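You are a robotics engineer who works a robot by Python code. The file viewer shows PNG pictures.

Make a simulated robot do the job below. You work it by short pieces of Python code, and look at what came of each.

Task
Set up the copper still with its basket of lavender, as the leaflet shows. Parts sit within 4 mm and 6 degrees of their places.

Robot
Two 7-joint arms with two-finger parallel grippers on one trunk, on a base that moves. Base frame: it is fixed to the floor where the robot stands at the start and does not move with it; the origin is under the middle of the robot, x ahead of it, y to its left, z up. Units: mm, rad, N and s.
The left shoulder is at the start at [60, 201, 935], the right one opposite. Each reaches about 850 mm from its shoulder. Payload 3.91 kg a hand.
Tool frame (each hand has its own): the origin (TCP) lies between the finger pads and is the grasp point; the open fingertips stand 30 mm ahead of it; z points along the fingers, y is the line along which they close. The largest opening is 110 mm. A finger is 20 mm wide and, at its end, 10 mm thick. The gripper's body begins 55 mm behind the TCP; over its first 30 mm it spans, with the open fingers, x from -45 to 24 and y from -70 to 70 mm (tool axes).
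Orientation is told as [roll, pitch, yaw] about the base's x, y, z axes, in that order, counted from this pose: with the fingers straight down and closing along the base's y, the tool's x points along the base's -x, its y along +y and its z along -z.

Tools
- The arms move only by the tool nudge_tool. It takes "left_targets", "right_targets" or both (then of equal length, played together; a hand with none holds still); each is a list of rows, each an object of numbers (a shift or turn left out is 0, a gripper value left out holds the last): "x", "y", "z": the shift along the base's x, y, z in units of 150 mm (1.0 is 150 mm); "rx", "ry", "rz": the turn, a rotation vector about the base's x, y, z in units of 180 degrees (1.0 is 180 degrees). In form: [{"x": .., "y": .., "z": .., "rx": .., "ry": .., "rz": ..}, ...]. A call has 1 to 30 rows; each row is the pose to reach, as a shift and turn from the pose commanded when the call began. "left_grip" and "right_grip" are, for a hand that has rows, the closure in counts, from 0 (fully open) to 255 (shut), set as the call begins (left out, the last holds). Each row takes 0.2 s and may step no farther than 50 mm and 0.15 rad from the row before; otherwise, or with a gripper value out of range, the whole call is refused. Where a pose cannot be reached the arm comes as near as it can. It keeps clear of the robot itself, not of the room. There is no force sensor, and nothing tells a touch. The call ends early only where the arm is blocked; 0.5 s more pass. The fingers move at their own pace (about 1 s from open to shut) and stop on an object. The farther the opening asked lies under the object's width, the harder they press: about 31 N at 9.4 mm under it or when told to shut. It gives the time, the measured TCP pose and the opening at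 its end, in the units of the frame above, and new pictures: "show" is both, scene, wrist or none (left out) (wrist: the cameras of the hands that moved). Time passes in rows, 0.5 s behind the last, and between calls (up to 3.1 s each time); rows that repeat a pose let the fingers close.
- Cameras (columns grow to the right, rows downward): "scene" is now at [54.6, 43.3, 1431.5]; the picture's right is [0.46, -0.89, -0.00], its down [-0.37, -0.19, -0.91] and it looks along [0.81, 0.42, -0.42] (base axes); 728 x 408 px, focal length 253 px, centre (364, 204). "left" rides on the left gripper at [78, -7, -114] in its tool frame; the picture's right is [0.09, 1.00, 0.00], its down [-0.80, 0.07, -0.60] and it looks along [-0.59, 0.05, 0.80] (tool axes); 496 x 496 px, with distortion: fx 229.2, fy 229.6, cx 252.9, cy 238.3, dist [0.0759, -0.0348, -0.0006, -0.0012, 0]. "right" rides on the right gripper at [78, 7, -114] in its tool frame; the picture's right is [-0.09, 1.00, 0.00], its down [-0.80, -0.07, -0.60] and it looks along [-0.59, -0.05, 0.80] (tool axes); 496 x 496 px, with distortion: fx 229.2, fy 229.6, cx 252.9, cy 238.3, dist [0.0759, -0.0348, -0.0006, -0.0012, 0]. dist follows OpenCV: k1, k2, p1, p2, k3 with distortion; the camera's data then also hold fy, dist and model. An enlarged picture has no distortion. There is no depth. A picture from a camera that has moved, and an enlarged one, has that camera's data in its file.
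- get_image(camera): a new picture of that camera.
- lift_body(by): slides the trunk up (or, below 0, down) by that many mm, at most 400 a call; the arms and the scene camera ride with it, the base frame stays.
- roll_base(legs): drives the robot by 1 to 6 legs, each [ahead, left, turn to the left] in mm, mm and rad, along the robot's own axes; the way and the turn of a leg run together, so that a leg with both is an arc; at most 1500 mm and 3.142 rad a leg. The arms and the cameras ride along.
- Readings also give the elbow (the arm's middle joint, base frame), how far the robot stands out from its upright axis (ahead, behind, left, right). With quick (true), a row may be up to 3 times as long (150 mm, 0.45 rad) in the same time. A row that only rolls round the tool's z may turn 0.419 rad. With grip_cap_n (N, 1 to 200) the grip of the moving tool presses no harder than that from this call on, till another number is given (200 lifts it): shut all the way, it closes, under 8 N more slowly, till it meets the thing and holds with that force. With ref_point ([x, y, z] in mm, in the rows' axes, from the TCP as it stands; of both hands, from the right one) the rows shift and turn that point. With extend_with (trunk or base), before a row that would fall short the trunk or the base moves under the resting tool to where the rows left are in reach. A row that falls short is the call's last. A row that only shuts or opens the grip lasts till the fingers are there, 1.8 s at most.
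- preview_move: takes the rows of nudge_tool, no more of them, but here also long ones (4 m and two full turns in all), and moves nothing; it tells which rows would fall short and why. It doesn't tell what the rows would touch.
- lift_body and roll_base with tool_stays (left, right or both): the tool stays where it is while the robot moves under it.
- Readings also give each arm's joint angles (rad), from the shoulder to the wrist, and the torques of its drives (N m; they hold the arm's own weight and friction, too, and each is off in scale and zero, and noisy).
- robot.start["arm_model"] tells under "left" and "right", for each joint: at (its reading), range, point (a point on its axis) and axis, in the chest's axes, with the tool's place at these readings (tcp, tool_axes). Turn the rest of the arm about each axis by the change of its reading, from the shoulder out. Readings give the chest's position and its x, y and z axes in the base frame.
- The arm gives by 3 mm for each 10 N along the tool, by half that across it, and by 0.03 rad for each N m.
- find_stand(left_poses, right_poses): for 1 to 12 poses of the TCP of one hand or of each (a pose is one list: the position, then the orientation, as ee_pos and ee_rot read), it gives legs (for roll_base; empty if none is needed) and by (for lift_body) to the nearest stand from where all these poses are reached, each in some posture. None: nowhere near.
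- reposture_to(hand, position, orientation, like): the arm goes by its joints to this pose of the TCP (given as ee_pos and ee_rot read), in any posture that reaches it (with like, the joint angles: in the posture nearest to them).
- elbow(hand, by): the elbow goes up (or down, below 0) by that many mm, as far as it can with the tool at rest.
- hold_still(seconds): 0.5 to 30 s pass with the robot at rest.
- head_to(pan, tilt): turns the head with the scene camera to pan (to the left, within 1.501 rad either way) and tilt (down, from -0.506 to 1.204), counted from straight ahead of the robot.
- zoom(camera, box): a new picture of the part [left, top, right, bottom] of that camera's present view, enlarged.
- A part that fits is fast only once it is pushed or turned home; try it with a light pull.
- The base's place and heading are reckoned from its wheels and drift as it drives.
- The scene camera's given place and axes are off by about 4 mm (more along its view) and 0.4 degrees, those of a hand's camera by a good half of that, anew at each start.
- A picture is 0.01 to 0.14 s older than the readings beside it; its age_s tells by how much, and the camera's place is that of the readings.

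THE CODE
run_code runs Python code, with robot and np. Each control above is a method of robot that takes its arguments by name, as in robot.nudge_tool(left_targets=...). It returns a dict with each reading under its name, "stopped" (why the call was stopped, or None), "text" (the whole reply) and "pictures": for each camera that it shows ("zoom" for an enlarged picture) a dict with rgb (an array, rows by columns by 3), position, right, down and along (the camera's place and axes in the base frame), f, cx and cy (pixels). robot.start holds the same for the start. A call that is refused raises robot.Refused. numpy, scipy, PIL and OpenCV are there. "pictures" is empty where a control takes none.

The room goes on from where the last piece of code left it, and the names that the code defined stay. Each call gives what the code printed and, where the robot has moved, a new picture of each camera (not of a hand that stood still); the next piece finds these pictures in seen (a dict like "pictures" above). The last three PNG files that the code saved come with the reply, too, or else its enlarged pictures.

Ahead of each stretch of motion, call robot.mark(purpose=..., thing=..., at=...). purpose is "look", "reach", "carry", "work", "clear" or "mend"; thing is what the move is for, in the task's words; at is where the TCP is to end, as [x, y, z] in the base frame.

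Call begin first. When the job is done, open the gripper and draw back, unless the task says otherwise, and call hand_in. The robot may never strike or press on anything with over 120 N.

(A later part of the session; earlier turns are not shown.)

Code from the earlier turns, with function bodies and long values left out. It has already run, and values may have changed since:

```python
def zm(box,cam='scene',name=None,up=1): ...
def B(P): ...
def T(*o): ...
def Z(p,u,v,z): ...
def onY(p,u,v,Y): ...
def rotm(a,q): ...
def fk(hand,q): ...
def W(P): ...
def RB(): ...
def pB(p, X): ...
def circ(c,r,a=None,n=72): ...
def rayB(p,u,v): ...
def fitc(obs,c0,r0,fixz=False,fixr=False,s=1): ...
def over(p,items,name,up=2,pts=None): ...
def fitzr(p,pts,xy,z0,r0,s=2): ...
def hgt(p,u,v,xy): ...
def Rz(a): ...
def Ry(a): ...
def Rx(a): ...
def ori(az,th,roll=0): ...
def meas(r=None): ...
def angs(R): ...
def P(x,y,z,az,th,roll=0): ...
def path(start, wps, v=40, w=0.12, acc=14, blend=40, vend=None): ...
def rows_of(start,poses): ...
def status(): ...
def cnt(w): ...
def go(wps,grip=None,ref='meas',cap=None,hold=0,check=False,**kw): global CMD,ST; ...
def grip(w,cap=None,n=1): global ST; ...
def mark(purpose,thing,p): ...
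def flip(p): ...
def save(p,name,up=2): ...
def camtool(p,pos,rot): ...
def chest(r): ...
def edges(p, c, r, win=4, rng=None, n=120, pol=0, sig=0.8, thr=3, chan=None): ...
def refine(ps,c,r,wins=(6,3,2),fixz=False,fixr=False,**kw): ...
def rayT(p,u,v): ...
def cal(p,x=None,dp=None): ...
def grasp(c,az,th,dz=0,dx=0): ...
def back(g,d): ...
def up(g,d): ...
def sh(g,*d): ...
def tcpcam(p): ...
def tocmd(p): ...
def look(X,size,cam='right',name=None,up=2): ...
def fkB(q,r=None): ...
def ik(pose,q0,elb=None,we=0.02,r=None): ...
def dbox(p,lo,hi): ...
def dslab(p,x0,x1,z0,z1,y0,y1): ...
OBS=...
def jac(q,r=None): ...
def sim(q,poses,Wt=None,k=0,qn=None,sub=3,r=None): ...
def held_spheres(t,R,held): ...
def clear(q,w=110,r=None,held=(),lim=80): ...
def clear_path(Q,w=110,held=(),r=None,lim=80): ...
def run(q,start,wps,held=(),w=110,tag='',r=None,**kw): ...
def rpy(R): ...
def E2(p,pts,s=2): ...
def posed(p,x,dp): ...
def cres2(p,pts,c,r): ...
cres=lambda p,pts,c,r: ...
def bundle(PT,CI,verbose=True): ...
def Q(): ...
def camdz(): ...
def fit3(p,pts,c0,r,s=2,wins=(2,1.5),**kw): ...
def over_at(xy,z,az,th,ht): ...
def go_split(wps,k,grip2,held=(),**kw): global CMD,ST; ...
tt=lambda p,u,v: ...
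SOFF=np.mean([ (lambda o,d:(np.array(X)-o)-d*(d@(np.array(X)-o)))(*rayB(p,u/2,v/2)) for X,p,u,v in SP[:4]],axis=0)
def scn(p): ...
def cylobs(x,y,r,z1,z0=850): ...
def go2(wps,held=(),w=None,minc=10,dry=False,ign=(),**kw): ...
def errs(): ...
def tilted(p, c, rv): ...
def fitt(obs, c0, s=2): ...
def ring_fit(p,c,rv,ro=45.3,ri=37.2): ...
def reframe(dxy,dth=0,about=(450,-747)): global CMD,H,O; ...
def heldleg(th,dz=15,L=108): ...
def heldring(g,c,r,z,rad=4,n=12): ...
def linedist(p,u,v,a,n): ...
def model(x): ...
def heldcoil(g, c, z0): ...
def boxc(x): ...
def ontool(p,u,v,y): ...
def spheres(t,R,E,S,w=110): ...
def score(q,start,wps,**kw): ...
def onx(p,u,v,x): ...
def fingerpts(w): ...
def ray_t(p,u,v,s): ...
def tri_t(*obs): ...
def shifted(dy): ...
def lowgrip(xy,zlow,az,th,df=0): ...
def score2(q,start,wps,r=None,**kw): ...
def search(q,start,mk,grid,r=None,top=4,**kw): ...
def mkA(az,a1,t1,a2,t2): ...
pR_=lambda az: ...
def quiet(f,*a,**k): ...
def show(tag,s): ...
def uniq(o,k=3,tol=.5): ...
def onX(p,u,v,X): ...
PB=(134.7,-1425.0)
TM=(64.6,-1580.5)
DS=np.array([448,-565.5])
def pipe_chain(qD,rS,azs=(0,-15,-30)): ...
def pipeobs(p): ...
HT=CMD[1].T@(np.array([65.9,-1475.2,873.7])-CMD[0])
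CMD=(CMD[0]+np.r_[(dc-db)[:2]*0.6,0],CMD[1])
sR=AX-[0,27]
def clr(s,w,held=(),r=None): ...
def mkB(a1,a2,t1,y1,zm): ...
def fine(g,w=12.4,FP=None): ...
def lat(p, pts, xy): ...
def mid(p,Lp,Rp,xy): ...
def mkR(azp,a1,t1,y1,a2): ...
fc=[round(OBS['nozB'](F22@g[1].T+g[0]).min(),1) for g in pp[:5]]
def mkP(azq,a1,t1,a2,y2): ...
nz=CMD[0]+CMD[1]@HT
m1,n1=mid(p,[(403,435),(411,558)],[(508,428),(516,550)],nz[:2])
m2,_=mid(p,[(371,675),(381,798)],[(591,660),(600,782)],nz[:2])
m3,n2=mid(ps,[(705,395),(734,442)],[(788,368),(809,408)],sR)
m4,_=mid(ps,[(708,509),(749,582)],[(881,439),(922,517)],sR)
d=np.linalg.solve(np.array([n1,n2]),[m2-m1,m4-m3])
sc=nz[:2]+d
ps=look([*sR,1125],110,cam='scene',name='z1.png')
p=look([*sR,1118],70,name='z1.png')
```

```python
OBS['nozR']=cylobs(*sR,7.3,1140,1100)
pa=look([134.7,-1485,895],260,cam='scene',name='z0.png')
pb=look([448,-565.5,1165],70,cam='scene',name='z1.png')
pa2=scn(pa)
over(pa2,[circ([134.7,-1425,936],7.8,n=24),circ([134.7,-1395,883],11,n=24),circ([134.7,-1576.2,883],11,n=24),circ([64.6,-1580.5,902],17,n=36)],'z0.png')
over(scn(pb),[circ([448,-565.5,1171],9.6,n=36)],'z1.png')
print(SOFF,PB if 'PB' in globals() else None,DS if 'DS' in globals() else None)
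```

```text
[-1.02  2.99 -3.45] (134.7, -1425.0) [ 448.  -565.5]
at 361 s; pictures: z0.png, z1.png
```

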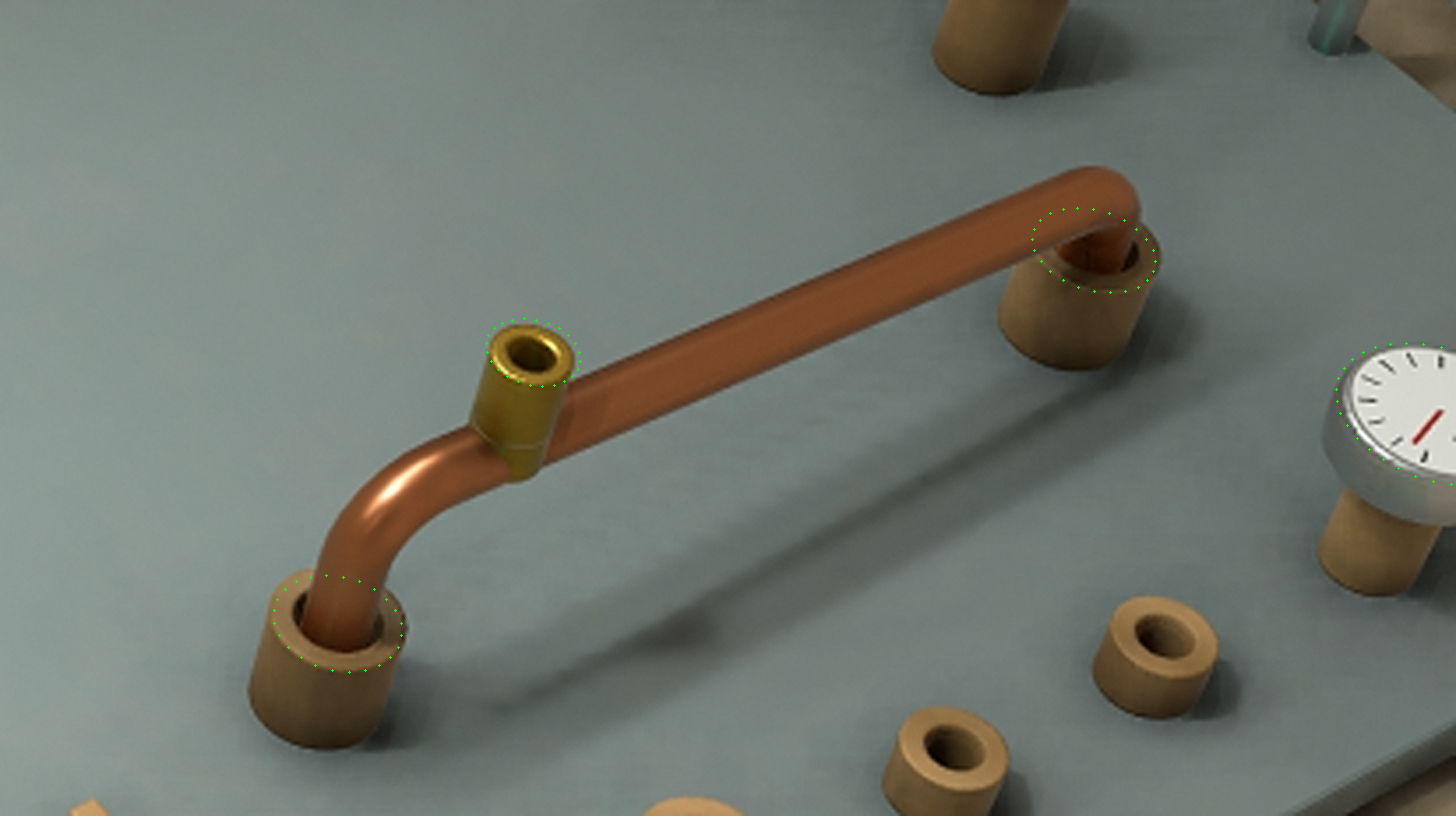

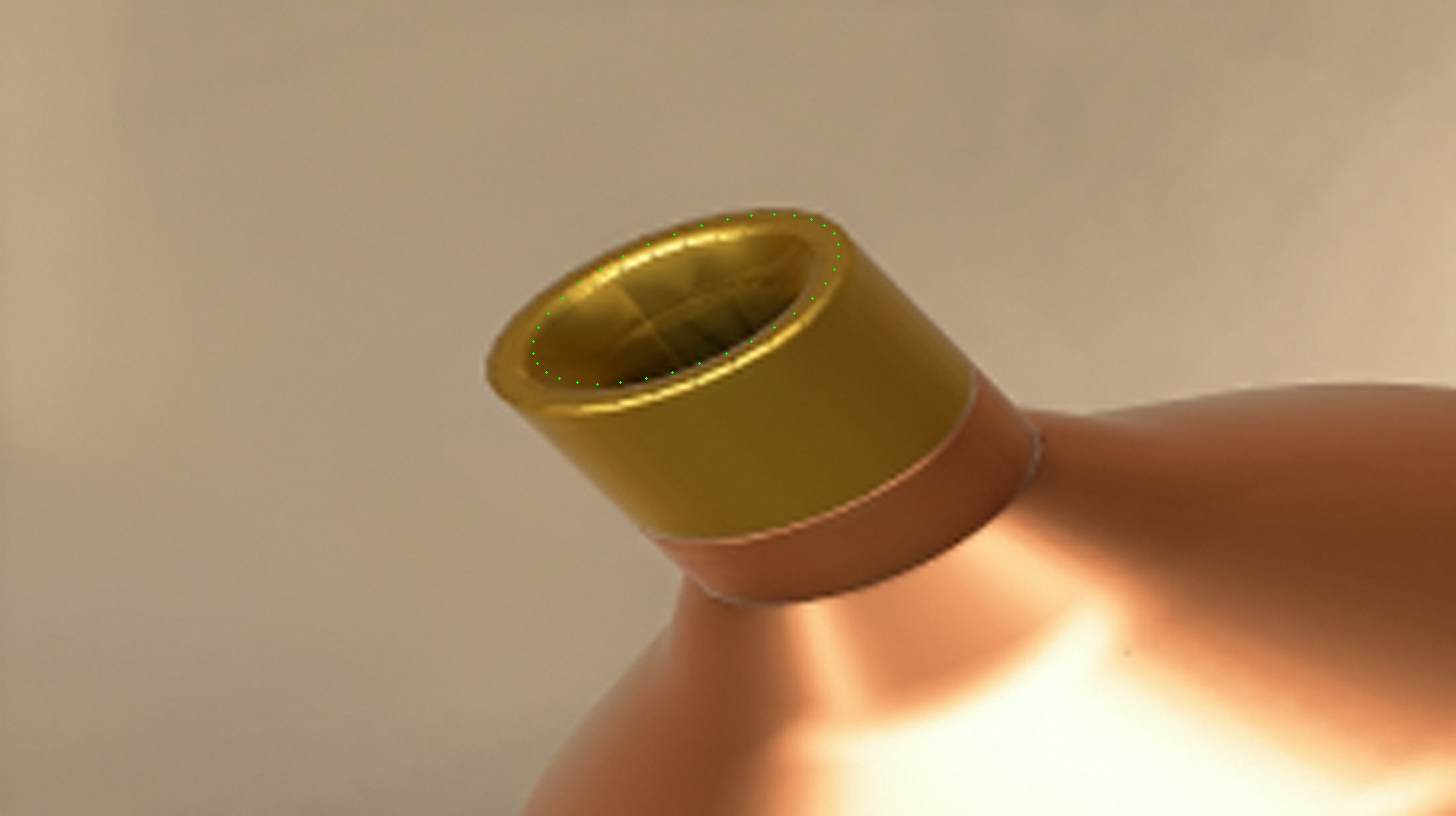

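```python
st0=CMD;PBv=np.array(PB)
CS=np.array([451.8,-745.6])
def pipepose(azp,th,h):
    g=lowgrip(PB,921.5,azp,th,1)
    Rz=lambda a:np.array([[np.cos(a),-np.sin(a),0],[np.sin(a),np.cos(a),0],[0,0,1]])
    a=np.arctan2(CS[0]-DS[0],-(CS[1]-DS[1]));M=Rz(a)
    m0=np.array([134.7,-1485.6,864]);m1=np.array([*(DS+CS)/2,1171.3+h])
    return (m1+M@(g[0]-m0),M@g[1])
def heldP(g):
    pts=[(134.7,-1395,z) for z in(870,882,895)]+[(134.7,-1576.2,z) for z in(870,882,895)]+[(134.7,y,913-(10*(-1410-y)/150)) for y in np.arange(-1408,-1570,-18)]
    return [(*(g[1].T@(np.array(x)-g[0])),6.2) for x in pts]
def mkE(azp,th,a1,t1,a2):
    g=lowgrip(PB,921.5,azp,th,1)
    return [sh(back(st0,46),0,0,1),P(395,-950,1182,a2,52),P(290,-1240,1125,a1,t1),sh(back(g,100),0,0,25),back(g,28)]
res={}
for azp in(-40,-30,-20):
    o=search(Q(),CMD,mkE,[(azp,),(58,),(-30,0,20),(35,50),(50,)],top=0,v=46,acc=12,blend=[12,60,90,40],vend=9)
    for s in uniq(o,2):
        show('E',s);print('      ',clr(s,27))
        g=lowgrip(PB,921.5,azp,58,1);q1=run(s['q'],back(g,28),[g],w=27,tag='   grasp',v=15);hp=heldP(g);hv=pipepose(azp,58,5)
        def mk(a1,t1,a2): return [up(g,40),sh(up(g,110),15,20,0),P(300,-1130,1215,a1,t1),P(385,-760,1268,a2,60),sh(hv,-25,0,6),hv]
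        oo=search(q1,g,mk,[(azp,azp-20,azp+20),(58,45),(azp,)],top=0,v=44,acc=11,blend=[12,50,90,70,12],vend=7)
        for t in uniq(oo,2): show('     F',t);print('           ',clr(t,15,hp))
        res[azp,s['pr']]=(s,oo)
```

```text
E (-40, 58, 20, 50, 50) [ 1.76  0.57 -0.38  1.9  -0.81 -0.94  0.62] lim 0.37 dq 0.14 n 26 tot 6.8 cost 6.8
       {'canS': (8, 51, 0), 'nozB': (36, 51, 0), 'nozR': (-4, 51, 0), 'shelf': (30, 20, 2), 'pipe': (12, 51, 25)}
   grasp 3 q [ 1.75  0.63 -0.37  1.81 -0.78 -0.9   0.64] E [   37. -1153.  1323.] err 0.0 lim 0 0.49 dq 0.04 {'pipe': (-1, 47, 1)}
     F (-40, 45, -40) [-0.13  1.19  0.39  0.14 -1.76  1.65  1.3 ] lim 0.11 dq 0.34 n 29 tot 13.0 cost 29.8
            {'pipe': (-8, 60, 0), 'table': (5, 55, 0), 'shelf': (13, 22, 25), 'stackL': (1, 55, 28), 'canS': (0, 58, 28), 'nozR': (34, 58, 28), 'nozB': (40, 58, 28)}
     F (-60, 58, -40) [-0.21  1.2  -0.72  0.14  2.46 -1.58 -1.87] lim 0.11 dq 0.74 n 29 tot 19.0 cost 47.4
            {'pipe': (-8, 60, 0), 'table': (5, 55, 0), 'shelf': (13, 22, 25), 'stackL': (2, 55, 28), 'canS': (0, 58, 28), 'nozR': (35, 58, 28), 'nozB': (40, 58, 28)}
E (-30, 58, 20, 50, 50) [ 1.85  0.62 -0.37  1.81 -1.04 -1.05  0.68] lim 0.35 dq 0.12 n 24 tot 6.5 cost 6.5
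       {'canS': (8, 51, 0), 'nozB': (36, 51, 0), 'nozR': (-4, 51, 0), 'shelf': (30, 20, 2), 'pipe': (12, 51, 23)}
   grasp 3 q [ 1.83  0.67 -0.36  1.73 -1.   -1.01  0.69] E [   27. -1168.  1314.] err 0.0 lim 0 0.4 dq 0.04 {'pipe': (-1, 47, 1)}
     F (-50, 45, -30) [-0.06  1.07  0.51  0.38 -1.8   1.6   1.31] lim 0.35 dq 0.24 n 29 tot 12.2 cost 12.2
            {'pipe': (-8, 60, 0), 'table': (5, 55, 0), 'shelf': (10, 22, 28), 'stackL': (4, 55, 28), 'canS': (4, 58, 28)}
     F (-10, 45, -30) [ 2.25 -1.36  1.2   1.46 -1.85 -0.51  3.  ] lim 0.0 dq 0.31 n 29 tot 11.8 cost 95.2
            {'pipe': (-8, 60, 0), 'table': (5, 55, 0), 'canS': (32, 58, 24)}
E (-20, 58, 0, 50, 50) [ 1.89  0.68 -0.42  1.69 -1.21 -1.19  0.73] lim 0.31 dq 0.11 n 24 tot 6.9 cost 6.9
       {'canS': (8, 51, 0), 'nozB': (36, 51, 0), 'nozR': (-4, 51, 0), 'shelf': (30, 20, 2), 'pipe': (12, 51, 23)}
   grasp 3 q [ 1.86  0.72 -0.4   1.63 -1.18 -1.14  0.74] E [   24. -1180.  1300.] err 0.0 lim 0 0.37 dq 0.03 {'pipe': (-1, 47, 1)}
     F (0, 45, -20) [ 2.25 -1.32  1.24  1.43 -1.91 -0.52  3.  ] lim 0.0 dq 0.3 n 29 tot 12.1 cost 94.1
            {'pipe': (-8, 60, 0), 'table': (5, 55, 0), 'canS': (25, 58, 24)}
     F (-40, 58, -20) [ 2.25 -0.73  1.84  1.27  2.86 -0.54  3.  ] lim 0.0 dq 2.91 n 29 tot 38.7 cost 221.3
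            {'pipe': (-8, 60, 0), 'table': (5, 55, 0), 'shelf': (-11, 25, 25)}
at 361 s; pictures: none, as the robot has not moved
```

```python
import time
t0=time.time();res={}
for th in(64,70):
  for azp in(-35,-20,0,15):
    o=search(Q(),CMD,mkE,[(azp,),(th,),(0,25),(55,),(50,)],top=0,v=46,acc=12,blend=[12,60,90,40],vend=9)
    s=o[0];show('E',s)
    g=lowgrip(PB,921.5,azp,th,1);q1=run(s['q'],back(g,28),[g],w=27,tag='   grasp',v=15);hp=heldP(g);hv=pipepose(azp,th,5)
    def mk(a1,t1,a2): return [up(g,40),sh(up(g,110),15,20,0),P(300,-1130,1215,a1,t1),P(385,-760,1264,a2,th),sh(hv,-25,0,6),hv]
    oo=search(q1,g,mk,[(azp,azp-20,azp+20),(th,th-15),(azp,)],top=0,v=44,acc=11,blend=[12,50,90,70,12],vend=7)
    for t in uniq(oo,2):
        if t['lim']>0.1: show('     F',t);print('           ',{k:v for k,v in clr(t,15,hp).items() if k not in('pipe','table','canS','nozR','nozB')})
    res[azp,th]=(s,oo)
    print(round(time.time()-t0))
```

```text
E (-35, 64, 25, 55, 50) [ 1.86  0.65 -0.33  1.88 -0.83 -1.13  0.54] lim 0.34 dq 0.12 n 26 tot 7.1 cost 7.1
   grasp 3 q [ 1.83  0.69 -0.31  1.8  -0.8  -1.08  0.56] E [   27. -1173.  1308.] err 0.0 lim 0 0.4 dq 0.04 {'pipe': (-2, 47, 2), 'table': (36, 45, 2)}
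     F (-55, 64, -35) [-0.08  1.17  0.66  0.27  1.05 -1.65 -1.82] lim 0.22 dq 0.56 n 29 tot 15.6 cost 25.9
            {'shelf': (24, 22, 27), 'stackL': (4, 55, 28)}
0
E (-20, 64, 0, 55, 50) [ 1.92  0.73 -0.4   1.7  -1.12 -1.3   0.64] lim 0.27 dq 0.11 n 24 tot 7.3 cost 8.3
   grasp 3 q [ 1.89  0.77 -0.38  1.64 -1.08 -1.25  0.66] E [   20. -1190.  1287.] err 0.0 lim 0 0.34 dq 0.03 {'pipe': (-2, 47, 2), 'table': (39, 45, 2)}
     F (-40, 49, -20) [ 0.07  0.9   0.57  0.82 -1.88  1.48  1.46] lim 0.36 dq 0.25 n 29 tot 11.8 cost 11.8
            {'shelf': (30, 42, 24), 'stackL': (4, 55, 28)}
1
E (0, 64, 0, 55, 50) [ 2.03  0.86 -0.38  1.36 -1.42 -1.5   0.73] lim 0.14 dq 0.13 n 25 tot 7.5 cost 12.2
   grasp 3 q [ 1.99  0.88 -0.36  1.34 -1.39 -1.45  0.74] E [    0. -1216.  1255.] err 0.0 lim 0 0.23 dq 0.03 {'pipe': (-2, 47, 2), 'table': (44, 45, 2)}
1
E (15, 64, 0, 55, 50) [ 2.09  0.98 -0.36  1.05 -1.58 -1.67  0.8 ] lim 0.07 dq 0.16 n 25 tot 7.9 cost 14.7
   grasp 3 q [ 2.04  0.99 -0.35  1.06 -1.56 -1.62  0.8 ] E [  -14. -1234.  1223.] err 0.0 lim 0 0.18 dq 0.03 {'pipe': (-2, 51, 2), 'table': (42, 45, 2)}
2
E (-35, 70, 25, 55, 50) [ 1.9   0.71 -0.29  1.88 -0.75 -1.26  0.46] lim 0.29 dq 0.12 n 26 tot 7.5 cost 7.7
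   grasp 3 q [ 1.87  0.75 -0.27  1.8  -0.72 -1.2   0.47] E [   23. -1185.  1293.] err 0.0 lim 0 0.36 dq 0.04 {'pipe': (-1, 47, 2), 'table': (18, 45, 2)}
     F (-55, 70, -35) [-0.05  1.14  0.6   0.42  1.03 -1.66 -1.71] lim 0.23 dq 0.42 n 29 tot 14.4 cost 20.3
            {'onion': (37, 45, 12), 'shelf': (37, 42, 21), 'stackL': (4, 55, 28)}
2
E (-20, 70, 0, 55, 50) [ 1.96  0.79 -0.37  1.69 -1.04 -1.41  0.57] lim 0.23 dq 0.13 n 24 tot 7.7 cost 9.9
   grasp 3 q [ 1.92  0.82 -0.35  1.63 -1.01 -1.35  0.59] E [   15. -1201.  1272.] err 0.0 lim 0 0.3 dq 0.03 {'pipe': (-1, 47, 2), 'table': (22, 45, 2)}
     F (-40, 70, -20) [ 0.19  0.97  0.88  0.9   0.91 -1.59 -1.66] lim 0.33 dq 0.49 n 29 tot 15.4 cost 21.2
            {'stackL': (4, 55, 28)}
2
E (0, 70, 0, 55, 50) [ 2.06  0.92 -0.35  1.34 -1.35 -1.58  0.69] lim 0.11 dq 0.15 n 25 tot 7.8 cost 13.6
   grasp 3 q [ 2.02  0.93 -0.33  1.32 -1.33 -1.53  0.69] E [   -7. -1226.  1241.] err 0.0 lim 0 0.2 dq 0.03 {'pipe': (-1, 47, 2), 'table': (29, 45, 2)}
3
E (15, 70, 0, 55, 50) [ 2.12  1.05 -0.33  1.   -1.52 -1.73  0.79] lim 0.04 dq 0.18 n 25 tot 8.2 cost 16.0
   grasp 3 q [ 2.07  1.04 -0.32  1.02 -1.5  -1.68  0.78] E [  -23. -1241.  1207.] err 0.0 lim 0 0.15 dq 0.02 {'pipe': (-1, 51, 2), 'table': (26, 45, 2)}
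     F (35, 55, 15) [ 0.33  0.55  0.52  1.37 -1.9   0.76  1.49] lim 0.18 dq 0.23 n 29 tot 10.5 cost 14.1
            {'stackL': (4, 55, 28)}
3
at 361 s; pictures: none, as the robot has not moved
```

```python
azp,th=-22,63
o=search(Q(),CMD,mkE,[(azp,),(th,),(-20,0,15),(45,55),(50,)],top=3,v=46,acc=12,blend=[12,60,90,40],vend=9)
sE=o[0];print(clr(sE,27))
g=lowgrip(PB,921.5,azp,th,1);q1=run(sE['q'],back(g,28),[g],w=27,tag='   grasp',v=15);hp=heldP(g);hv=pipepose(azp,th,5)
def mkF(a1,t1,a2,t2): return [up(g,40),sh(up(g,110),15,20,0),P(300,-1130,1215,a1,t1),P(385,-760,1262,a2,t2),sh(hv,-25,0,6),hv]
oo=search(q1,g,mkF,[(-55,-45,-35),(42,48,54),(-35,-22),(60,64)],top=0,v=44,acc=11,blend=[12,50,90,70,12],vend=7)
for t in oo[:8]: show('     F',t);print('           ',{k:v for k,v in clr(t,15,hp).items() if k not in('pipe','table','canS','nozR','nozB')})
sF=oo[0];gp=pipepose(azp,th,-15);q2=run(sF['q'],hv,[gp],w=15,tag='seat',v=10)
TMv=np.array(TM if 'TM' in globals() else (64.6,-1580.5))[:2];print(TMv)
PBs=np.array([448.6,-595.5])
for azt,tt in[(-60,63),(-70,63),(-60,68)]:
    gt=lowgrip(TMv,889,azt,tt,2)
    def mkG(a1,t1,a2): return [back(gp,45),P(385,-760,1258,a2,62),P(290,-1230,1150,a1,t1),sh(back(gt,100),0,0,45),sh(back(gt,28),0,0,5)]
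    og=search(q2,gp,mkG,[(-70,-45),(40,50),(-22,-40)],top=0,v=48,acc=12,blend=[12,70,90,40],vend=9)
    s=og[0];show('G %d %d'%(azt,tt),s);print('      ',clr(s,50))
    q3=run(s['q'],sh(back(gt,28),0,0,5),[gt],w=50,tag='   grasp',v=15)
    for azq in(-25,-10):
        hq=lowgrip(PBs,889+341+27,azq,tt,2)
        def mkH(a1,t1,a2): return [up(gt,40),sh(up(gt,120),15,30,0),P(290,-1200,1190,a1,t1),P(385,-760,1270,a2,tt),sh(hq,-25,0,3),hq]
        oh=search(q3,gt,mkH,[(-60,-40),(40,50),(-40,azq)],top=0,v=48,acc=12,blend=[12,50,90,70,12],vend=7)
        show('     H%d'%azq,oh[0]);print('           ',clr(oh[0],34))
```

```text
(-22, 63, 0, 55, 50) [ 1.9   0.71 -0.4   1.72 -1.1  -1.26  0.65] lim 0.29 dq 0.11 n 24 tot 7.2
   (-22, 63, 0, 45, 50) [ 1.91  0.71 -0.39  1.72 -1.1  -1.26  0.65] lim 0.28 dq 0.17 n 24 tot 7.3
   (-22, 63, 15, 55, 50) [ 1.93  0.71 -0.36  1.72 -1.11 -1.24  0.64] lim 0.26 dq 0.1 n 24 tot 6.7
{'canS': (8, 51, 0), 'nozB': (36, 51, 0), 'nozR': (-4, 51, 0), 'shelf': (30, 20, 2), 'pipe': (13, 51, 23)}
   grasp 3 q [ 1.87  0.75 -0.38  1.66 -1.06 -1.21  0.66] E [   23. -1186.  1291.] err 0.0 lim 0 0.36 dq 0.03 {'pipe': (-1, 47, 1), 'table': (41, 45, 2)}
     F (-55, 42, -22, 60) [ 0.08  0.94  0.67  0.75 -1.95  1.54  1.43] lim 0.38 dq 0.28 n 29 tot 12.2 cost 12.2
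            {'shelf': (27, 42, 23), 'stackL': (4, 55, 28)}
     F (-55, 42, -22, 64) [ 0.09  0.95  0.69  0.75 -1.96  1.55  1.42] lim 0.38 dq 0.28 n 29 tot 12.3 cost 12.3
            {'shelf': (28, 42, 24), 'stackL': (4, 55, 28)}
     F (-55, 42, -35, 60) [ 0.08  0.94  0.67  0.75 -1.95  1.54  1.43] lim 0.34 dq 0.28 n 29 tot 12.5 cost 12.5
            {'shelf': (25, 42, 21), 'stackL': (4, 55, 28)}
     F (-55, 42, -35, 64) [ 0.09  0.95  0.69  0.75 -1.96  1.55  1.42] lim 0.33 dq 0.28 n 29 tot 12.6 cost 12.6
            {'shelf': (27, 42, 25), 'stackL': (4, 55, 28)}
     F (-55, 54, -35, 60) [ 0.16  1.01  0.96  0.75  0.95 -1.63 -1.76] lim 0.04 dq 1.05 n 29 tot 21.5 cost 51.7
            {'shelf': (25, 42, 21), 'stackL': (4, 55, 28)}
     F (-55, 48, -22, 60) [ 0.15  1.01  0.93  0.75  0.97 -1.62 -1.76] lim 0.25 dq 1.71 n 29 tot 20.4 cost 64.1
            {'shelf': (27, 42, 23), 'stackL': (4, 55, 28)}
     F (-55, 48, -22, 64) [ 0.15  1.01  0.94  0.75  0.96 -1.62 -1.76] lim 0.25 dq 1.71 n 29 tot 20.5 cost 64.2
            {'shelf': (28, 42, 24), 'stackL': (4, 55, 28)}
     F (-55, 48, -35, 60) [ 0.15  1.01  0.94  0.75  0.97 -1.62 -1.76] lim 0.19 dq 1.71 n 29 tot 20.8 cost 66.6
            {'shelf': (25, 42, 21), 'stackL': (4, 55, 28)}
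seat 3 q [ 0.11  0.95  0.67  0.81 -1.95  1.53  1.48] E [ 129. -806. 1309.] err 0.0 lim 5 0.47 dq 0.02 {'shelf': (33, 22, 0), 'stackL': (42, 51, 2)}
[   64.6 -1580.5]
G -60 63 (-45, 40, -40) [ 2.18  0.81  0.05  1.49 -0.57 -0.66  0.48] lim 0.02 dq 0.67 n 30 tot 14.8 cost 36.1
       {'shelf': (31, 42, 5), 'thermo': (14, 51, 29), 'table': (30, 45, 29), 'pipe': (38, 51, 29)}
   grasp 4 q [ 2.16  0.89  0.05  1.36 -0.58 -0.61  0.49] E [  -41. -1230.  1260.] err 0.0 lim 0 0.08 dq 0.04 {'pipe': (23, 51, 3), 'thermo': (-1, 51, 3), 'table': (9, 45, 3), 'hold': (40, 43, 3)}
     H-25 (-60, 50, -25) [-0.1   0.96  0.26  0.55  1.5  -1.49 -1.78] lim 0.06 dq 0.8 n 31 tot 15.2 cost 41.4
            {'pipe': (30, 51, 0), 'thermo': (-6, 51, 0), 'table': (14, 45, 0), 'shelf': (7, 42, 27)}
     H-10 (-60, 50, -10) [-0.    0.75  0.31  0.91  1.53 -1.25 -1.76] lim 0.06 dq 0.8 n 31 tot 14.2 cost 40.2
            {'pipe': (30, 51, 0), 'thermo': (-6, 51, 0), 'table': (14, 45, 0), 'shelf': (9, 42, 28)}
G -70 63 (-70, 50, -40) [ 2.25  0.8   0.4   1.51 -2.86  0.54  2.78] lim 0.0 dq 0.39 n 30 tot 12.2 cost 37.8
       {'shelf': (31, 42, 5), 'onion': (18, 45, 16), 'pipe': (21, 51, 29), 'thermo': (10, 47, 29), 'hold': (20, 45, 29), 'table': (29, 45, 29)}
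   grasp 4 q [ 2.25  0.89  0.42  1.37 -2.86  0.49  2.73] E [  -65. -1234.  1265.] err 11.7 lim 0 0.0 dq 0.05 {'pipe': (11, 51, 3), 'thermo': (-9, 47, 3), 'table': (12, 45, 3), 'hold': (-4, 45, 3)}
     H-25 (-60, 50, -25) [ 0.03  1.02  0.78  0.55 -2.08  1.62  1.32] lim 0.0 dq 0.4 n 31 tot 13.7 cost 29.6
            {'pipe': (17, 43, 0), 'thermo': (-7, 47, 0), 'table': (18, 45, 0), 'hold': (-1, 45, 0), 'shelf': (7, 42, 27)}
     H-10 (-60, 50, -10) [ 0.22  0.86  0.87  0.91 -2.01  1.45  1.33] lim 0.0 dq 0.4 n 31 tot 12.6 cost 28.5
            {'pipe': (17, 43, 0), 'thermo': (-7, 47, 0), 'table': (18, 45, 0), 'hold': (-1, 45, 0), 'shelf': (9, 42, 28)}
G -60 68 (-70, 50, -22) [ 2.25  0.82  0.41  1.5  -2.86  0.57  2.72] lim 0.0 dq 0.5 n 30 tot 12.4 cost 53.9
       {'shelf': (36, 42, 2), 'onion': (21, 45, 16), 'pipe': (16, 51, 29), 'thermo': (6, 47, 29), 'table': (23, 45, 29), 'hold': (16, 45, 29)}
   grasp 4 q [ 2.25  0.9   0.46  1.36 -2.86  0.5   2.64] E [  -66. -1236.  1261.] err 27.3 lim 0 0.0 dq 0.05 {'pipe': (-1, 51, 3), 'thermo': (-13, 47, 3), 'table': (9, 45, 3), 'hold': (-10, 45, 3)}
     H-25 (-60, 50, -25) [ 0.07  1.03  0.86  0.64 -2.23  1.64  1.38] lim 0.0 dq 0.51 n 31 tot 14.1 cost 33.4
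            {'pipe': (6, 51, 0), 'thermo': (-8, 47, 0), 'table': (14, 45, 0), 'hold': (-7, 45, 0), 'shelf': (17, 42, 27)}
     H-10 (-60, 50, -10) [ 0.27  0.89  0.96  0.99 -2.17  1.49  1.39] lim 0.0 dq 0.51 n 31 tot 13.1 cost 32.5
            {'pipe': (6, 51, 0), 'thermo': (-8, 47, 0), 'table': (14, 45, 0), 'hold': (-7, 45, 0), 'shelf': (18, 42, 29)}
at 361 s; pictures: none, as the robot has not moved
```

```python
def mkF(a1,t1,y1,z1): return [up(g,40),sh(up(g,110),15,20,0),P(300,y1,z1,a1,t1),P(385,-760,1262,-25,62),sh(hv,-25,0,6),hv]
for y1,z1 in[(-1130,1215),(-1200,1170)]:
    print(y1,z1)
    for t1 in(28,34,40,46,52,64,76,84):
        L=[]
        for a1 in(-70,-60,-50,-40,-30,-20):
            s=score2(q1,g,mkF(a1,t1,y1,z1),v=44,acc=11,blend=[12,50,90,70,12],vend=7)
            L.append('%5.2f/%4.2f/%+.1f/%d'%(s['lim'],s['dq'],s['q'][5],s['n']))
        print('  t',t1,' '.join(L))
```

```text
-1130 1215
  t 28  0.00/4.36/-1.6/30  0.00/1.22/-0.4/29  0.00/5.05/+1.8/29  0.00/0.83/-0.4/29  0.00/0.77/-0.4/29  0.00/0.49/-0.4/29
  t 34  0.38/0.33/+1.5/29  0.00/2.36/-1.1/29  0.00/1.14/-0.4/29  0.00/0.77/-0.4/29  0.00/0.67/-0.4/29  0.00/0.51/-0.4/29
  t 40  0.20/0.64/+1.6/29  0.37/0.29/+1.6/29  0.00/1.04/-0.4/29  0.00/0.96/-0.4/29  0.00/0.71/-0.4/29  0.00/0.48/-0.4/29
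  t 46  0.08/1.48/-1.6/29  0.00/2.90/-0.4/29  0.00/4.97/-0.6/29  0.00/0.90/-0.4/29  0.00/0.67/-0.4/29  0.00/0.52/-0.4/29
  t 52  0.30/1.16/-1.6/29  0.00/1.63/-0.7/29  0.21/1.64/-1.6/29  0.00/5.63/-1.4/29  0.00/0.92/-0.4/29  0.00/0.48/-0.4/29
  t 64  0.38/0.80/-1.5/29  0.36/0.70/-1.6/29  0.29/0.68/-1.6/29  0.00/0.63/-0.7/29  0.00/1.61/+1.5/29  0.00/3.57/-0.7/29
  t 76  0.38/0.60/-1.5/29  0.38/0.52/-1.5/29  0.38/0.49/-1.5/29  0.36/0.43/-1.6/29  0.31/0.36/-1.6/29  0.00/0.75/-0.7/29
  t 84  0.38/0.51/-1.5/29  0.38/0.45/-1.5/29  0.38/0.40/-1.5/29  0.38/0.34/-1.5/29  0.38/0.29/-1.6/29  0.34/0.35/-1.6/29
-1200 1170
  t 28  0.30/3.57/-1.5/31  0.00/5.05/+1.8/30  0.00/5.05/+1.8/29  0.00/5.05/+1.8/29  0.00/3.55/-0.4/29  0.00/4.48/+0.8/29
  t 34  0.00/2.70/+1.7/30  0.00/3.46/+1.7/30  0.00/5.05/+1.8/29  0.00/1.03/-0.4/29  0.00/5.30/-1.2/29  0.00/1.00/-0.4/29
  t 40  0.00/2.87/+1.7/30  0.38/0.32/+1.5/29  0.24/2.25/+1.0/29  0.00/0.99/-0.4/29  0.00/5.04/+1.8/29  0.00/0.75/-0.4/29
  t 46  0.38/1.75/-1.5/30  0.00/2.52/+1.6/29  0.06/0.97/+1.6/29  0.00/5.93/-0.4/29  0.00/0.81/-0.4/29  0.00/0.56/-0.4/29
  t 52  0.38/1.20/-1.5/30  0.38/1.41/-1.5/29  0.26/1.24/-1.6/29  0.00/2.31/-0.7/29  0.00/1.28/-0.4/29  0.00/0.57/-0.4/29
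  t 64  0.38/0.75/-1.5/30  0.38/0.78/-1.5/29  0.38/0.65/-1.5/29  0.38/0.60/-1.5/29  0.30/0.53/-1.6/29  0.00/3.38/-0.7/29
  t 76  0.38/0.53/-1.5/30  0.38/0.54/-1.5/29  0.38/0.45/-1.5/29  0.38/0.37/-1.5/29  0.38/0.31/-1.5/29  0.37/0.40/-1.6/29
  t 84  0.38/0.44/-1.5/30  0.38/0.45/-1.5/29  0.38/0.39/-1.5/29  0.38/0.30/-1.5/29  0.38/0.25/-1.5/29  0.38/0.33/-1.5/29
at 361 s; pictures: none, as the robot has not moved
```

```python
def mkF(a1,t1,z1,t2): return [up(g,40),sh(up(g,110),15,20,0),P(310,-1190,z1,a1,t1),P(390,-790,1262,-25,t2),sh(hv,-25,0,6),hv]
oo=search(q1,g,mkF,[(-38,-30),(78,84),(1190,1215),(64,70)],top=0,v=44,acc=11,blend=[12,50,90,70,12],vend=7)
for t in oo[:5]: show('     F',t);print('           ',{k:v for k,v in clr(t,15,hp).items() if k not in('pipe','table','canS','nozR','nozB')})
sF=oo[0];gp=pipepose(azp,th,-15);q2=run(sF['q'],hv,[gp],w=15,tag='seat',v=10)
pipeOld=OBS.pop('pipe')
for azt,tt in[(-55,66),(-62,66)]:
    gt=lowgrip(TMv,886,azt,tt,2)
    def mkG(a1,t1,a2,y1): return [back(gp,45),P(385,-760,1258,a2,66),P(290,y1,1195,a1,t1),sh(back(gt,100),0,0,55),sh(back(gt,28),0,0,5)]
    og=search(q2,gp,mkG,[(-55,-40,-25),(76,86),(-22,-40),(-1200,-1100)],top=0,v=48,acc=12,blend=[12,70,90,40],vend=9)
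    for s in og[:3]:show('G %d %d'%(azt,tt),s);print('      ',clr(s,50))
    s=og[0]
    q3=run(s['q'],sh(back(gt,28),0,0,5),[gt],w=50,tag='   grasp',v=15)
    for azq in(-25,-10):
        hq=lowgrip(PBs,886+341+27,azq,tt,2)
        def mkH(a1,t1,a2): return [up(gt,40),sh(up(gt,120),15,30,0),P(290,-1200,1200,a1,t1),P(385,-760,1270,a2,tt+4),sh(hq,-25,0,3),hq]
        oh=search(q3,gt,mkH,[(-50,-40,-30),(78,86),(-30,azq)],top=0,v=48,acc=12,blend=[12,50,90,70,12],vend=7)
        show('     H%d'%azq,oh[0]);print('           ',clr(oh[0],34))
OBS['pipe']=pipeOld
```

```text
F (-30, 84, 1190, 70) [ 0.06  0.93  0.61  0.75  1.24 -1.52 -1.71] lim 0.38 dq 0.25 n 29 tot 13.3 cost 13.3
            {'onion': (18, 45, 13), 'shelf': (28, 42, 25), 'stackL': (4, 55, 28)}
     F (-38, 84, 1190, 70) [ 0.05  0.93  0.57  0.75  1.27 -1.51 -1.7 ] lim 0.38 dq 0.31 n 29 tot 13.1 cost 13.4
            {'onion': (11, 45, 12), 'shelf': (28, 42, 25), 'stackL': (4, 55, 28)}
     F (-38, 84, 1190, 64) [ 0.04  0.92  0.55  0.75  1.29 -1.5  -1.7 ] lim 0.38 dq 0.31 n 29 tot 13.4 cost 13.6
            {'onion': (13, 45, 12), 'shelf': (28, 42, 24), 'stackL': (4, 55, 28)}
     F (-30, 84, 1190, 64) [ 0.06  0.93  0.6   0.75  1.25 -1.52 -1.71] lim 0.38 dq 0.26 n 29 tot 13.6 cost 13.6
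            {'onion': (21, 45, 12), 'shelf': (28, 42, 24), 'stackL': (4, 55, 28)}
     F (-30, 78, 1190, 70) [ 0.08  0.95  0.67  0.75  1.19 -1.54 -1.72] lim 0.38 dq 0.31 n 29 tot 13.8 cost 13.9
            {'onion': (28, 45, 12), 'shelf': (28, 42, 25), 'stackL': (4, 55, 28)}
seat 3 q [ 0.09  0.94  0.61  0.81  1.24 -1.51 -1.65] E [ 125. -804. 1314.] err 0.0 lim 5 0.49 dq 0.02 {'shelf': (33, 22, 0), 'stackL': (42, 51, 2)}
G -55 66 (-40, 86, -22, -1100) [ 1.95  0.89 -0.36  1.46 -0.61 -0.91  0.73] lim 0.28 dq 0.19 n 30 tot 13.1 cost 15.6
       {'shelf': (36, 42, 2), 'onion': (24, 43, 15), 'thermo': (12, 51, 29), 'table': (29, 45, 29)}
G -55 66 (-40, 76, -22, -1100) [ 1.9   0.91 -0.45  1.46 -0.59 -0.93  0.79] lim 0.31 dq 0.25 n 30 tot 13.7 cost 15.7
       {'shelf': (36, 42, 2), 'onion': (33, 43, 15), 'thermo': (12, 51, 29), 'table': (29, 45, 29)}
G -55 66 (-40, 86, -40, -1100) [ 1.94  0.89 -0.38  1.46 -0.6  -0.91  0.75] lim 0.28 dq 0.19 n 30 tot 13.3 cost 15.8
       {'shelf': (35, 42, 3), 'onion': (19, 45, 11), 'thermo': (12, 51, 29), 'table': (29, 45, 29)}
   grasp 4 q [ 1.95  0.96 -0.35  1.34 -0.6  -0.84  0.76] E [   10. -1222.  1229.] err 0.0 lim 0 0.3 dq 0.04 {'thermo': (-1, 51, 3), 'table': (8, 45, 3), 'hold': (33, 43, 3)}
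     H-25 (-50, 86, -25) [-0.03  0.97  0.47  0.62  1.28 -1.54 -1.73] lim 0.3 dq 0.19 n 31 tot 13.0 cost 17.1
            {'thermo': (-8, 51, 0), 'table': (11, 45, 0), 'hold': (38, 43, 0), 'onion': (14, 45, 14), 'shelf': (16, 42, 27)}
     H-10 (-50, 86, -10) [ 0.1   0.77  0.51  0.97  1.33 -1.32 -1.7 ] lim 0.3 dq 0.19 n 31 tot 12.1 cost 16.2
            {'thermo': (-8, 51, 0), 'table': (11, 45, 0), 'hold': (38, 43, 0), 'onion': (17, 45, 14), 'shelf': (17, 42, 29)}
G -62 66 (-40, 86, -22, -1200) [ 1.92  0.86 -0.32  1.51 -0.43 -0.81  0.63] lim 0.32 dq 0.19 n 30 tot 12.3 cost 14.3
       {'shelf': (36, 42, 2), 'onion': (25, 45, 13), 'thermo': (12, 51, 29), 'table': (16, 45, 29), 'hold': (38, 43, 29)}
G -62 66 (-55, 76, -22, -1100) [ 1.94  0.85 -0.29  1.51 -0.44 -0.8   0.61] lim 0.3 dq 0.24 n 30 tot 12.6 cost 14.6
       {'shelf': (36, 42, 2), 'onion': (23, 45, 12), 'thermo': (12, 51, 29), 'table': (16, 45, 29), 'hold': (38, 43, 29)}
G -62 66 (-40, 86, -40, -1200) [ 1.91  0.86 -0.33  1.51 -0.43 -0.81  0.64] lim 0.3 dq 0.22 n 30 tot 12.5 cost 14.6
       {'shelf': (35, 42, 3), 'onion': (19, 45, 12), 'thermo': (12, 51, 29), 'table': (16, 45, 29), 'hold': (38, 43, 29)}
   grasp 4 q [ 1.92  0.93 -0.3   1.38 -0.43 -0.75  0.65] E [   16. -1215.  1238.] err 0.0 lim 0 0.33 dq 0.05 {'thermo': (-1, 51, 3), 'table': (-4, 45, 3), 'hold': (33, 43, 3)}
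     H-25 (-50, 86, -25) [-0.03  0.97  0.48  0.62  1.27 -1.54 -1.73] lim 0.32 dq 0.16 n 31 tot 12.7 cost 16.7
            {'thermo': (-8, 51, 0), 'table': (1, 45, 0), 'hold': (38, 43, 0), 'onion': (13, 45, 14), 'shelf': (16, 42, 27)}
     H-10 (-50, 86, -10) [ 0.1   0.78  0.52  0.97  1.32 -1.32 -1.7 ] lim 0.32 dq 0.16 n 31 tot 11.8 cost 15.8
            {'thermo': (-8, 51, 0), 'table': (1, 45, 0), 'hold': (38, 43, 0), 'onion': (16, 45, 14), 'shelf': (17, 42, 29)}
at 361 s; pictures: none, as the robot has not moved
```

```python
wps=mkE(-22,63,0,55,50)
pp=path(CMD,wps,v=44,acc=11,blend=[10,60,90,40],vend=9);F27=fingerpts(27)
fc=[round(OBS['nozR'](F27@x[1].T+x[0]).min(),1) for x in pp[:5]];print(fc,[fine(x,FP=F27) for x in pp[:4]]);assert min(fc)>3
mark('reach','pipe',g)
go2(wps,v=44,acc=11,blend=[10,60,90,40],vend=9,ign=('canS','nozR','pipe'),minc=1)
p=look([*PB,922],90,name='z0.png');print(errs())
p2=look([134.7,-1490,900],260,name='z1.png')
```

```text
[np.float64(1.6), np.float64(5.6), np.float64(29.6), np.float64(61.9), np.float64(100.5)] [[14.3, 15.5, 18.9], [30.1, 27.9, 22.9], [56.3, 49.9, 43.4], [87.1, 84.9, 78.1]]
Traceback (most recent call last):
  File "code263", line 3, in <module>
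    fc=[round(OBS['nozR'](F27@x[1].T+x[0]).min(),1) for x in pp[:5]];print(fc,[fine(x,FP=F27) for x in pp[:4]]);assert min(fc)>3
                                                                                                                       ^^^^^^^^^
AssertionError
at 361 s; pictures: none, as the robot has not moved
```

```python
e0=errs();fc=[round(OBS['nozR'](F27@x[1].T+x[0]+e0).min(),1) for x in pp[:5]];print(fc);assert min(fc)>3
mark('reach','pipe',g)
go2(wps,v=44,acc=11,blend=[10,60,90,40],vend=9,ign=('canS','nozR','pipe'),minc=0)
p=look([*PB,922],90,name='z0.png');print(errs())
p2=look([134.7,-1490,900],260,name='z1.png')
```

```text
[np.float64(4.0), np.float64(6.9), np.float64(29.6), np.float64(61.3), np.float64(99.8)]
plan 25 q [ 1.9   0.71 -0.4   1.72 -1.1  -1.26  0.65] lim 0 0.29 dq 0.1 {'nozB': (35, 51, 0), 'canS': (21, 51, 1), 'nozR': (3, 51, 1), 'shelf': (30, 21, 3)}
t 366.8 tcp [   93.84 -1407.     956.5 ] az,tilt,roll [-22.08, 63.2, 0.1] err [-1.56  2.13  0.1 ] w 27.2 elbow [   15.37 -1183.67  1304.8 ] q [1.899, 0.709, -0.405, 1.738, -1.091, -1.271, 0.641] chest z 1135.2 stopped None
[-1.61  2.    0.93]
at 367 s; pictures: scene, right, z0.png, z1.png
```

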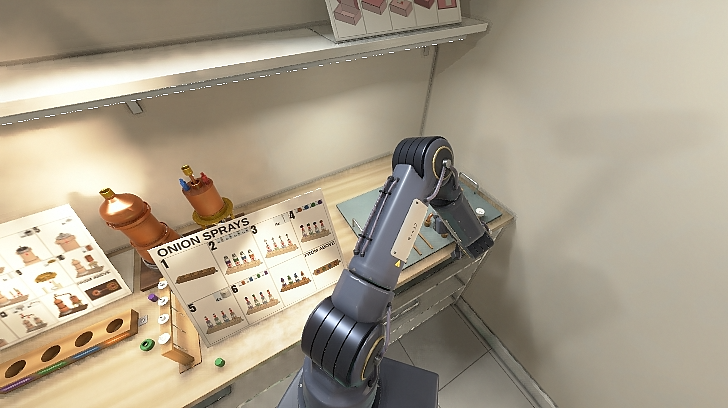

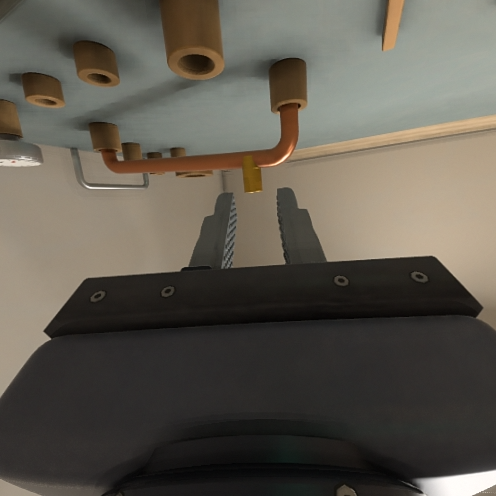

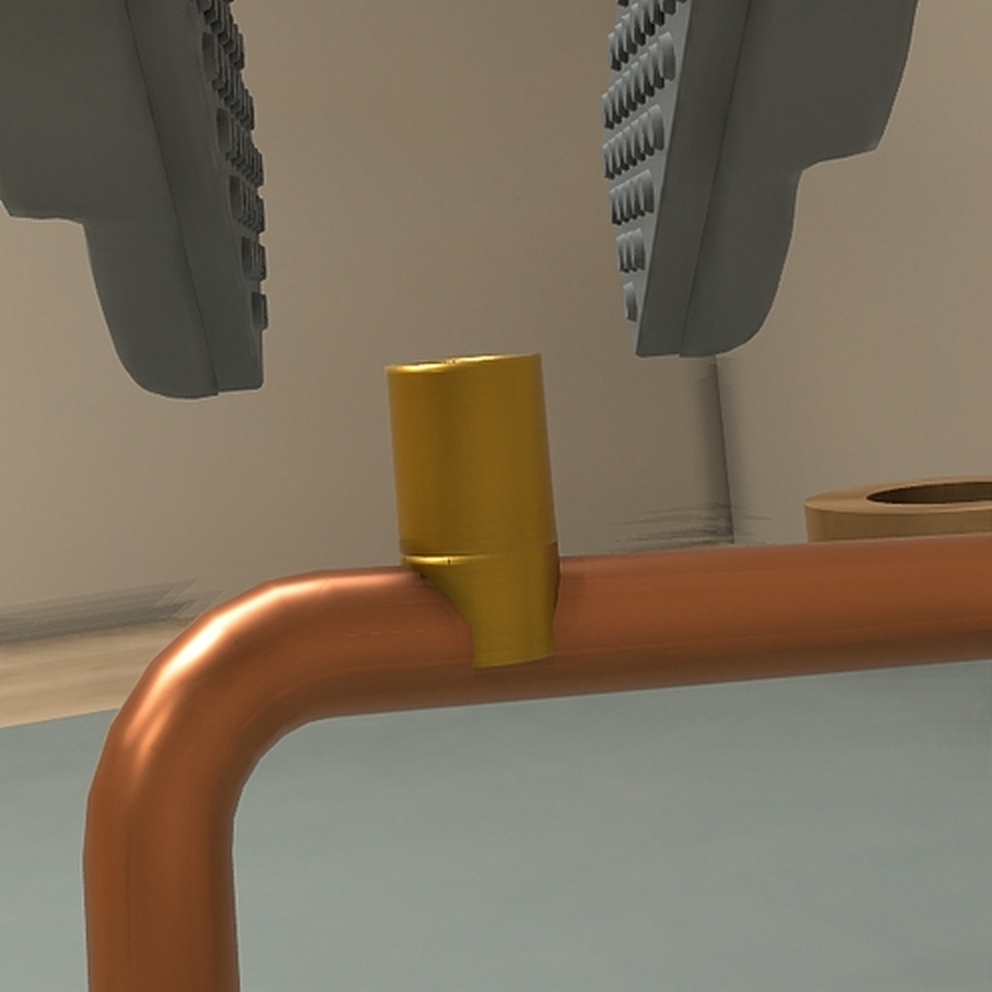

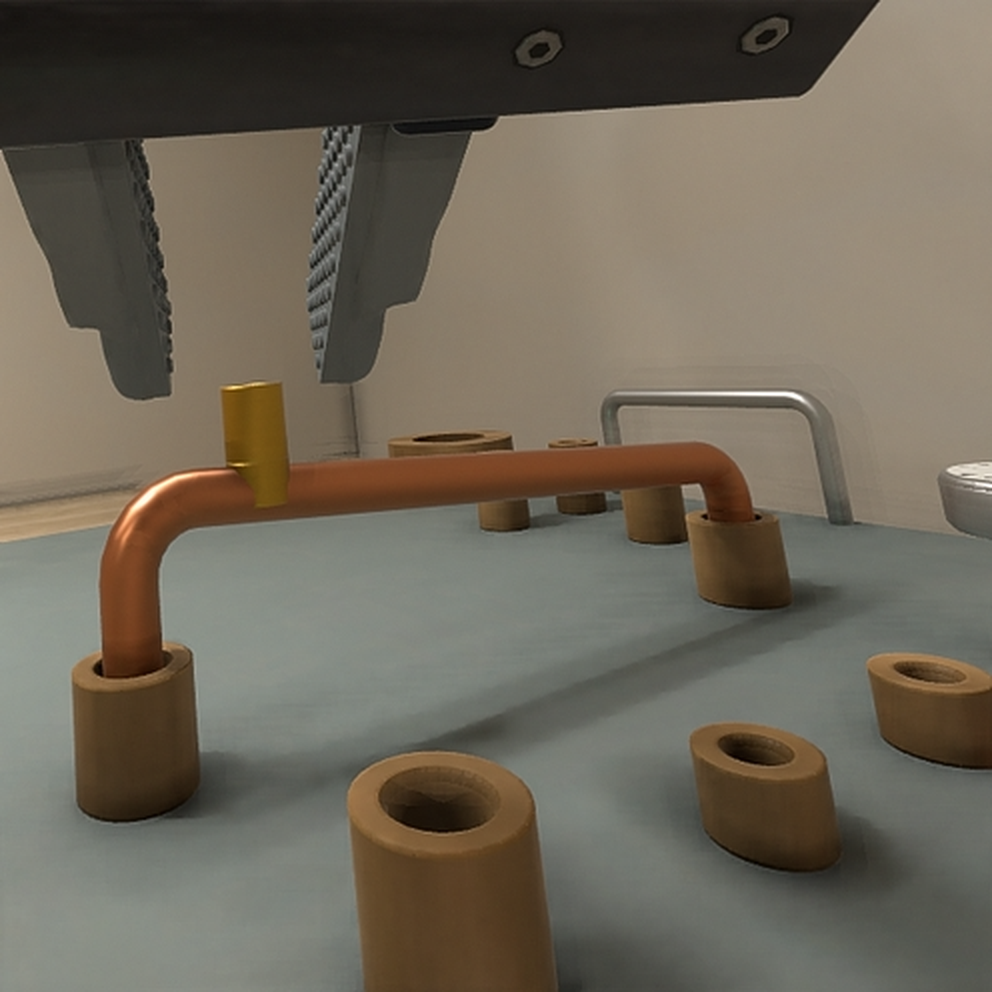

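```python
e0=errs();xy=PBv-e0[:2];print(xy)
m,n1=mid(p,[(387,378),(401,548)],[(541,362),(556,535)],xy)
print('top',hgt(p,464/2,361/2,xy),'step',hgt(p,478/2,550/2,xy-7.5*np.array([.927,-.375])),'pipe top L',hgt(p,360/2,568/2,xy+[0,11]),'R',hgt(p,620/2,555/2,xy+[0,-16]))
L=np.array([134.7,-1395])-e0[:2];R_=np.array([134.7,-1576.2])-e0[:2]
print('left leg');mid(p2,[(101,590),(103,665)],[(160,585),(162,660)],L)
print('left holder');mid(p2,[(73,690),(77,795)],[(193,670),(200,780)],L)
print('right leg');mid(p2,[(706,500),(708,515)],[(750,495),(753,515)],R_)
print('right holder');mid(p2,[(689,525),(699,590)],[(779,522),(791,592)],R_)
print(Z(p2,137/2,822/2,863.5-e0[2]),Z(p2,750/2,608/2,863.5-e0[2]))
print(m*n1)
```

```text
[  136.31 -1427.  ]
  L [[6.26, 933.33], [6.1, 918.76]] R [[-7.45, 933.63], [-7.48, 918.78]] dia 13.64 mid [-0.59 -0.69]
top [  136.04 -1427.59   934.25] step [  129.23 -1424.45   918.94] pipe top L [  136.12 -1416.47   917.91] R [  136.89 -1441.92   915.75]
left leg
  L [[4.54, 897.42], [4.8, 883.76]] R [[-6.99, 896.96], [-6.56, 883.13]] dia 11.44 mid [-1.23 -0.88]
left holder
  L [[10.61, 880.32], [10.61, 862.17]] R [[-12.46, 880.71], [-12.49, 861.13]] dia 23.08 mid [-0.93 -0.94]
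right leg
  L [[5.93, 887.93], [6.07, 883.67]] R [[-5.48, 889.49], [-5.33, 883.93]] dia 11.4 mid [0.22 0.37]
right holder
  L [[11.48, 880.76], [11.68, 862.48]] R [[-11.36, 882.24], [-11.15, 863.45]] dia 22.84 mid [0.06 0.27]
[  122.63 -1393.62   862.57] [  127.4  -1566.71   862.57]
[-0.26 -0.58]
at 367 s; pictures: none, as the robot has not moved
```

```python
PBc=np.array([136.9,-1427.7])
g=lowgrip(PBc,921,-22,63,1.5)
go([g],ref='cmd',v=14,acc=10,vend=6)
p=look([*PBc,922],90,name='z0.png');print(errs())
```

```text
t 368.1 tcp [  120.15 -1419.25   944.  ] az,tilt,roll [-21.99, 63.08, 0.18] err [-1.05  2.11  0.81] w 27.2 elbow [   22.57 -1187.59  1292.4 ] q [1.868, 0.749, -0.384, 1.663, -1.059, -1.213, 0.665] chest z 1135.2 stopped None
[-2.07  2.01  1.42]
at 368 s; pictures: scene, right, z0.png
```

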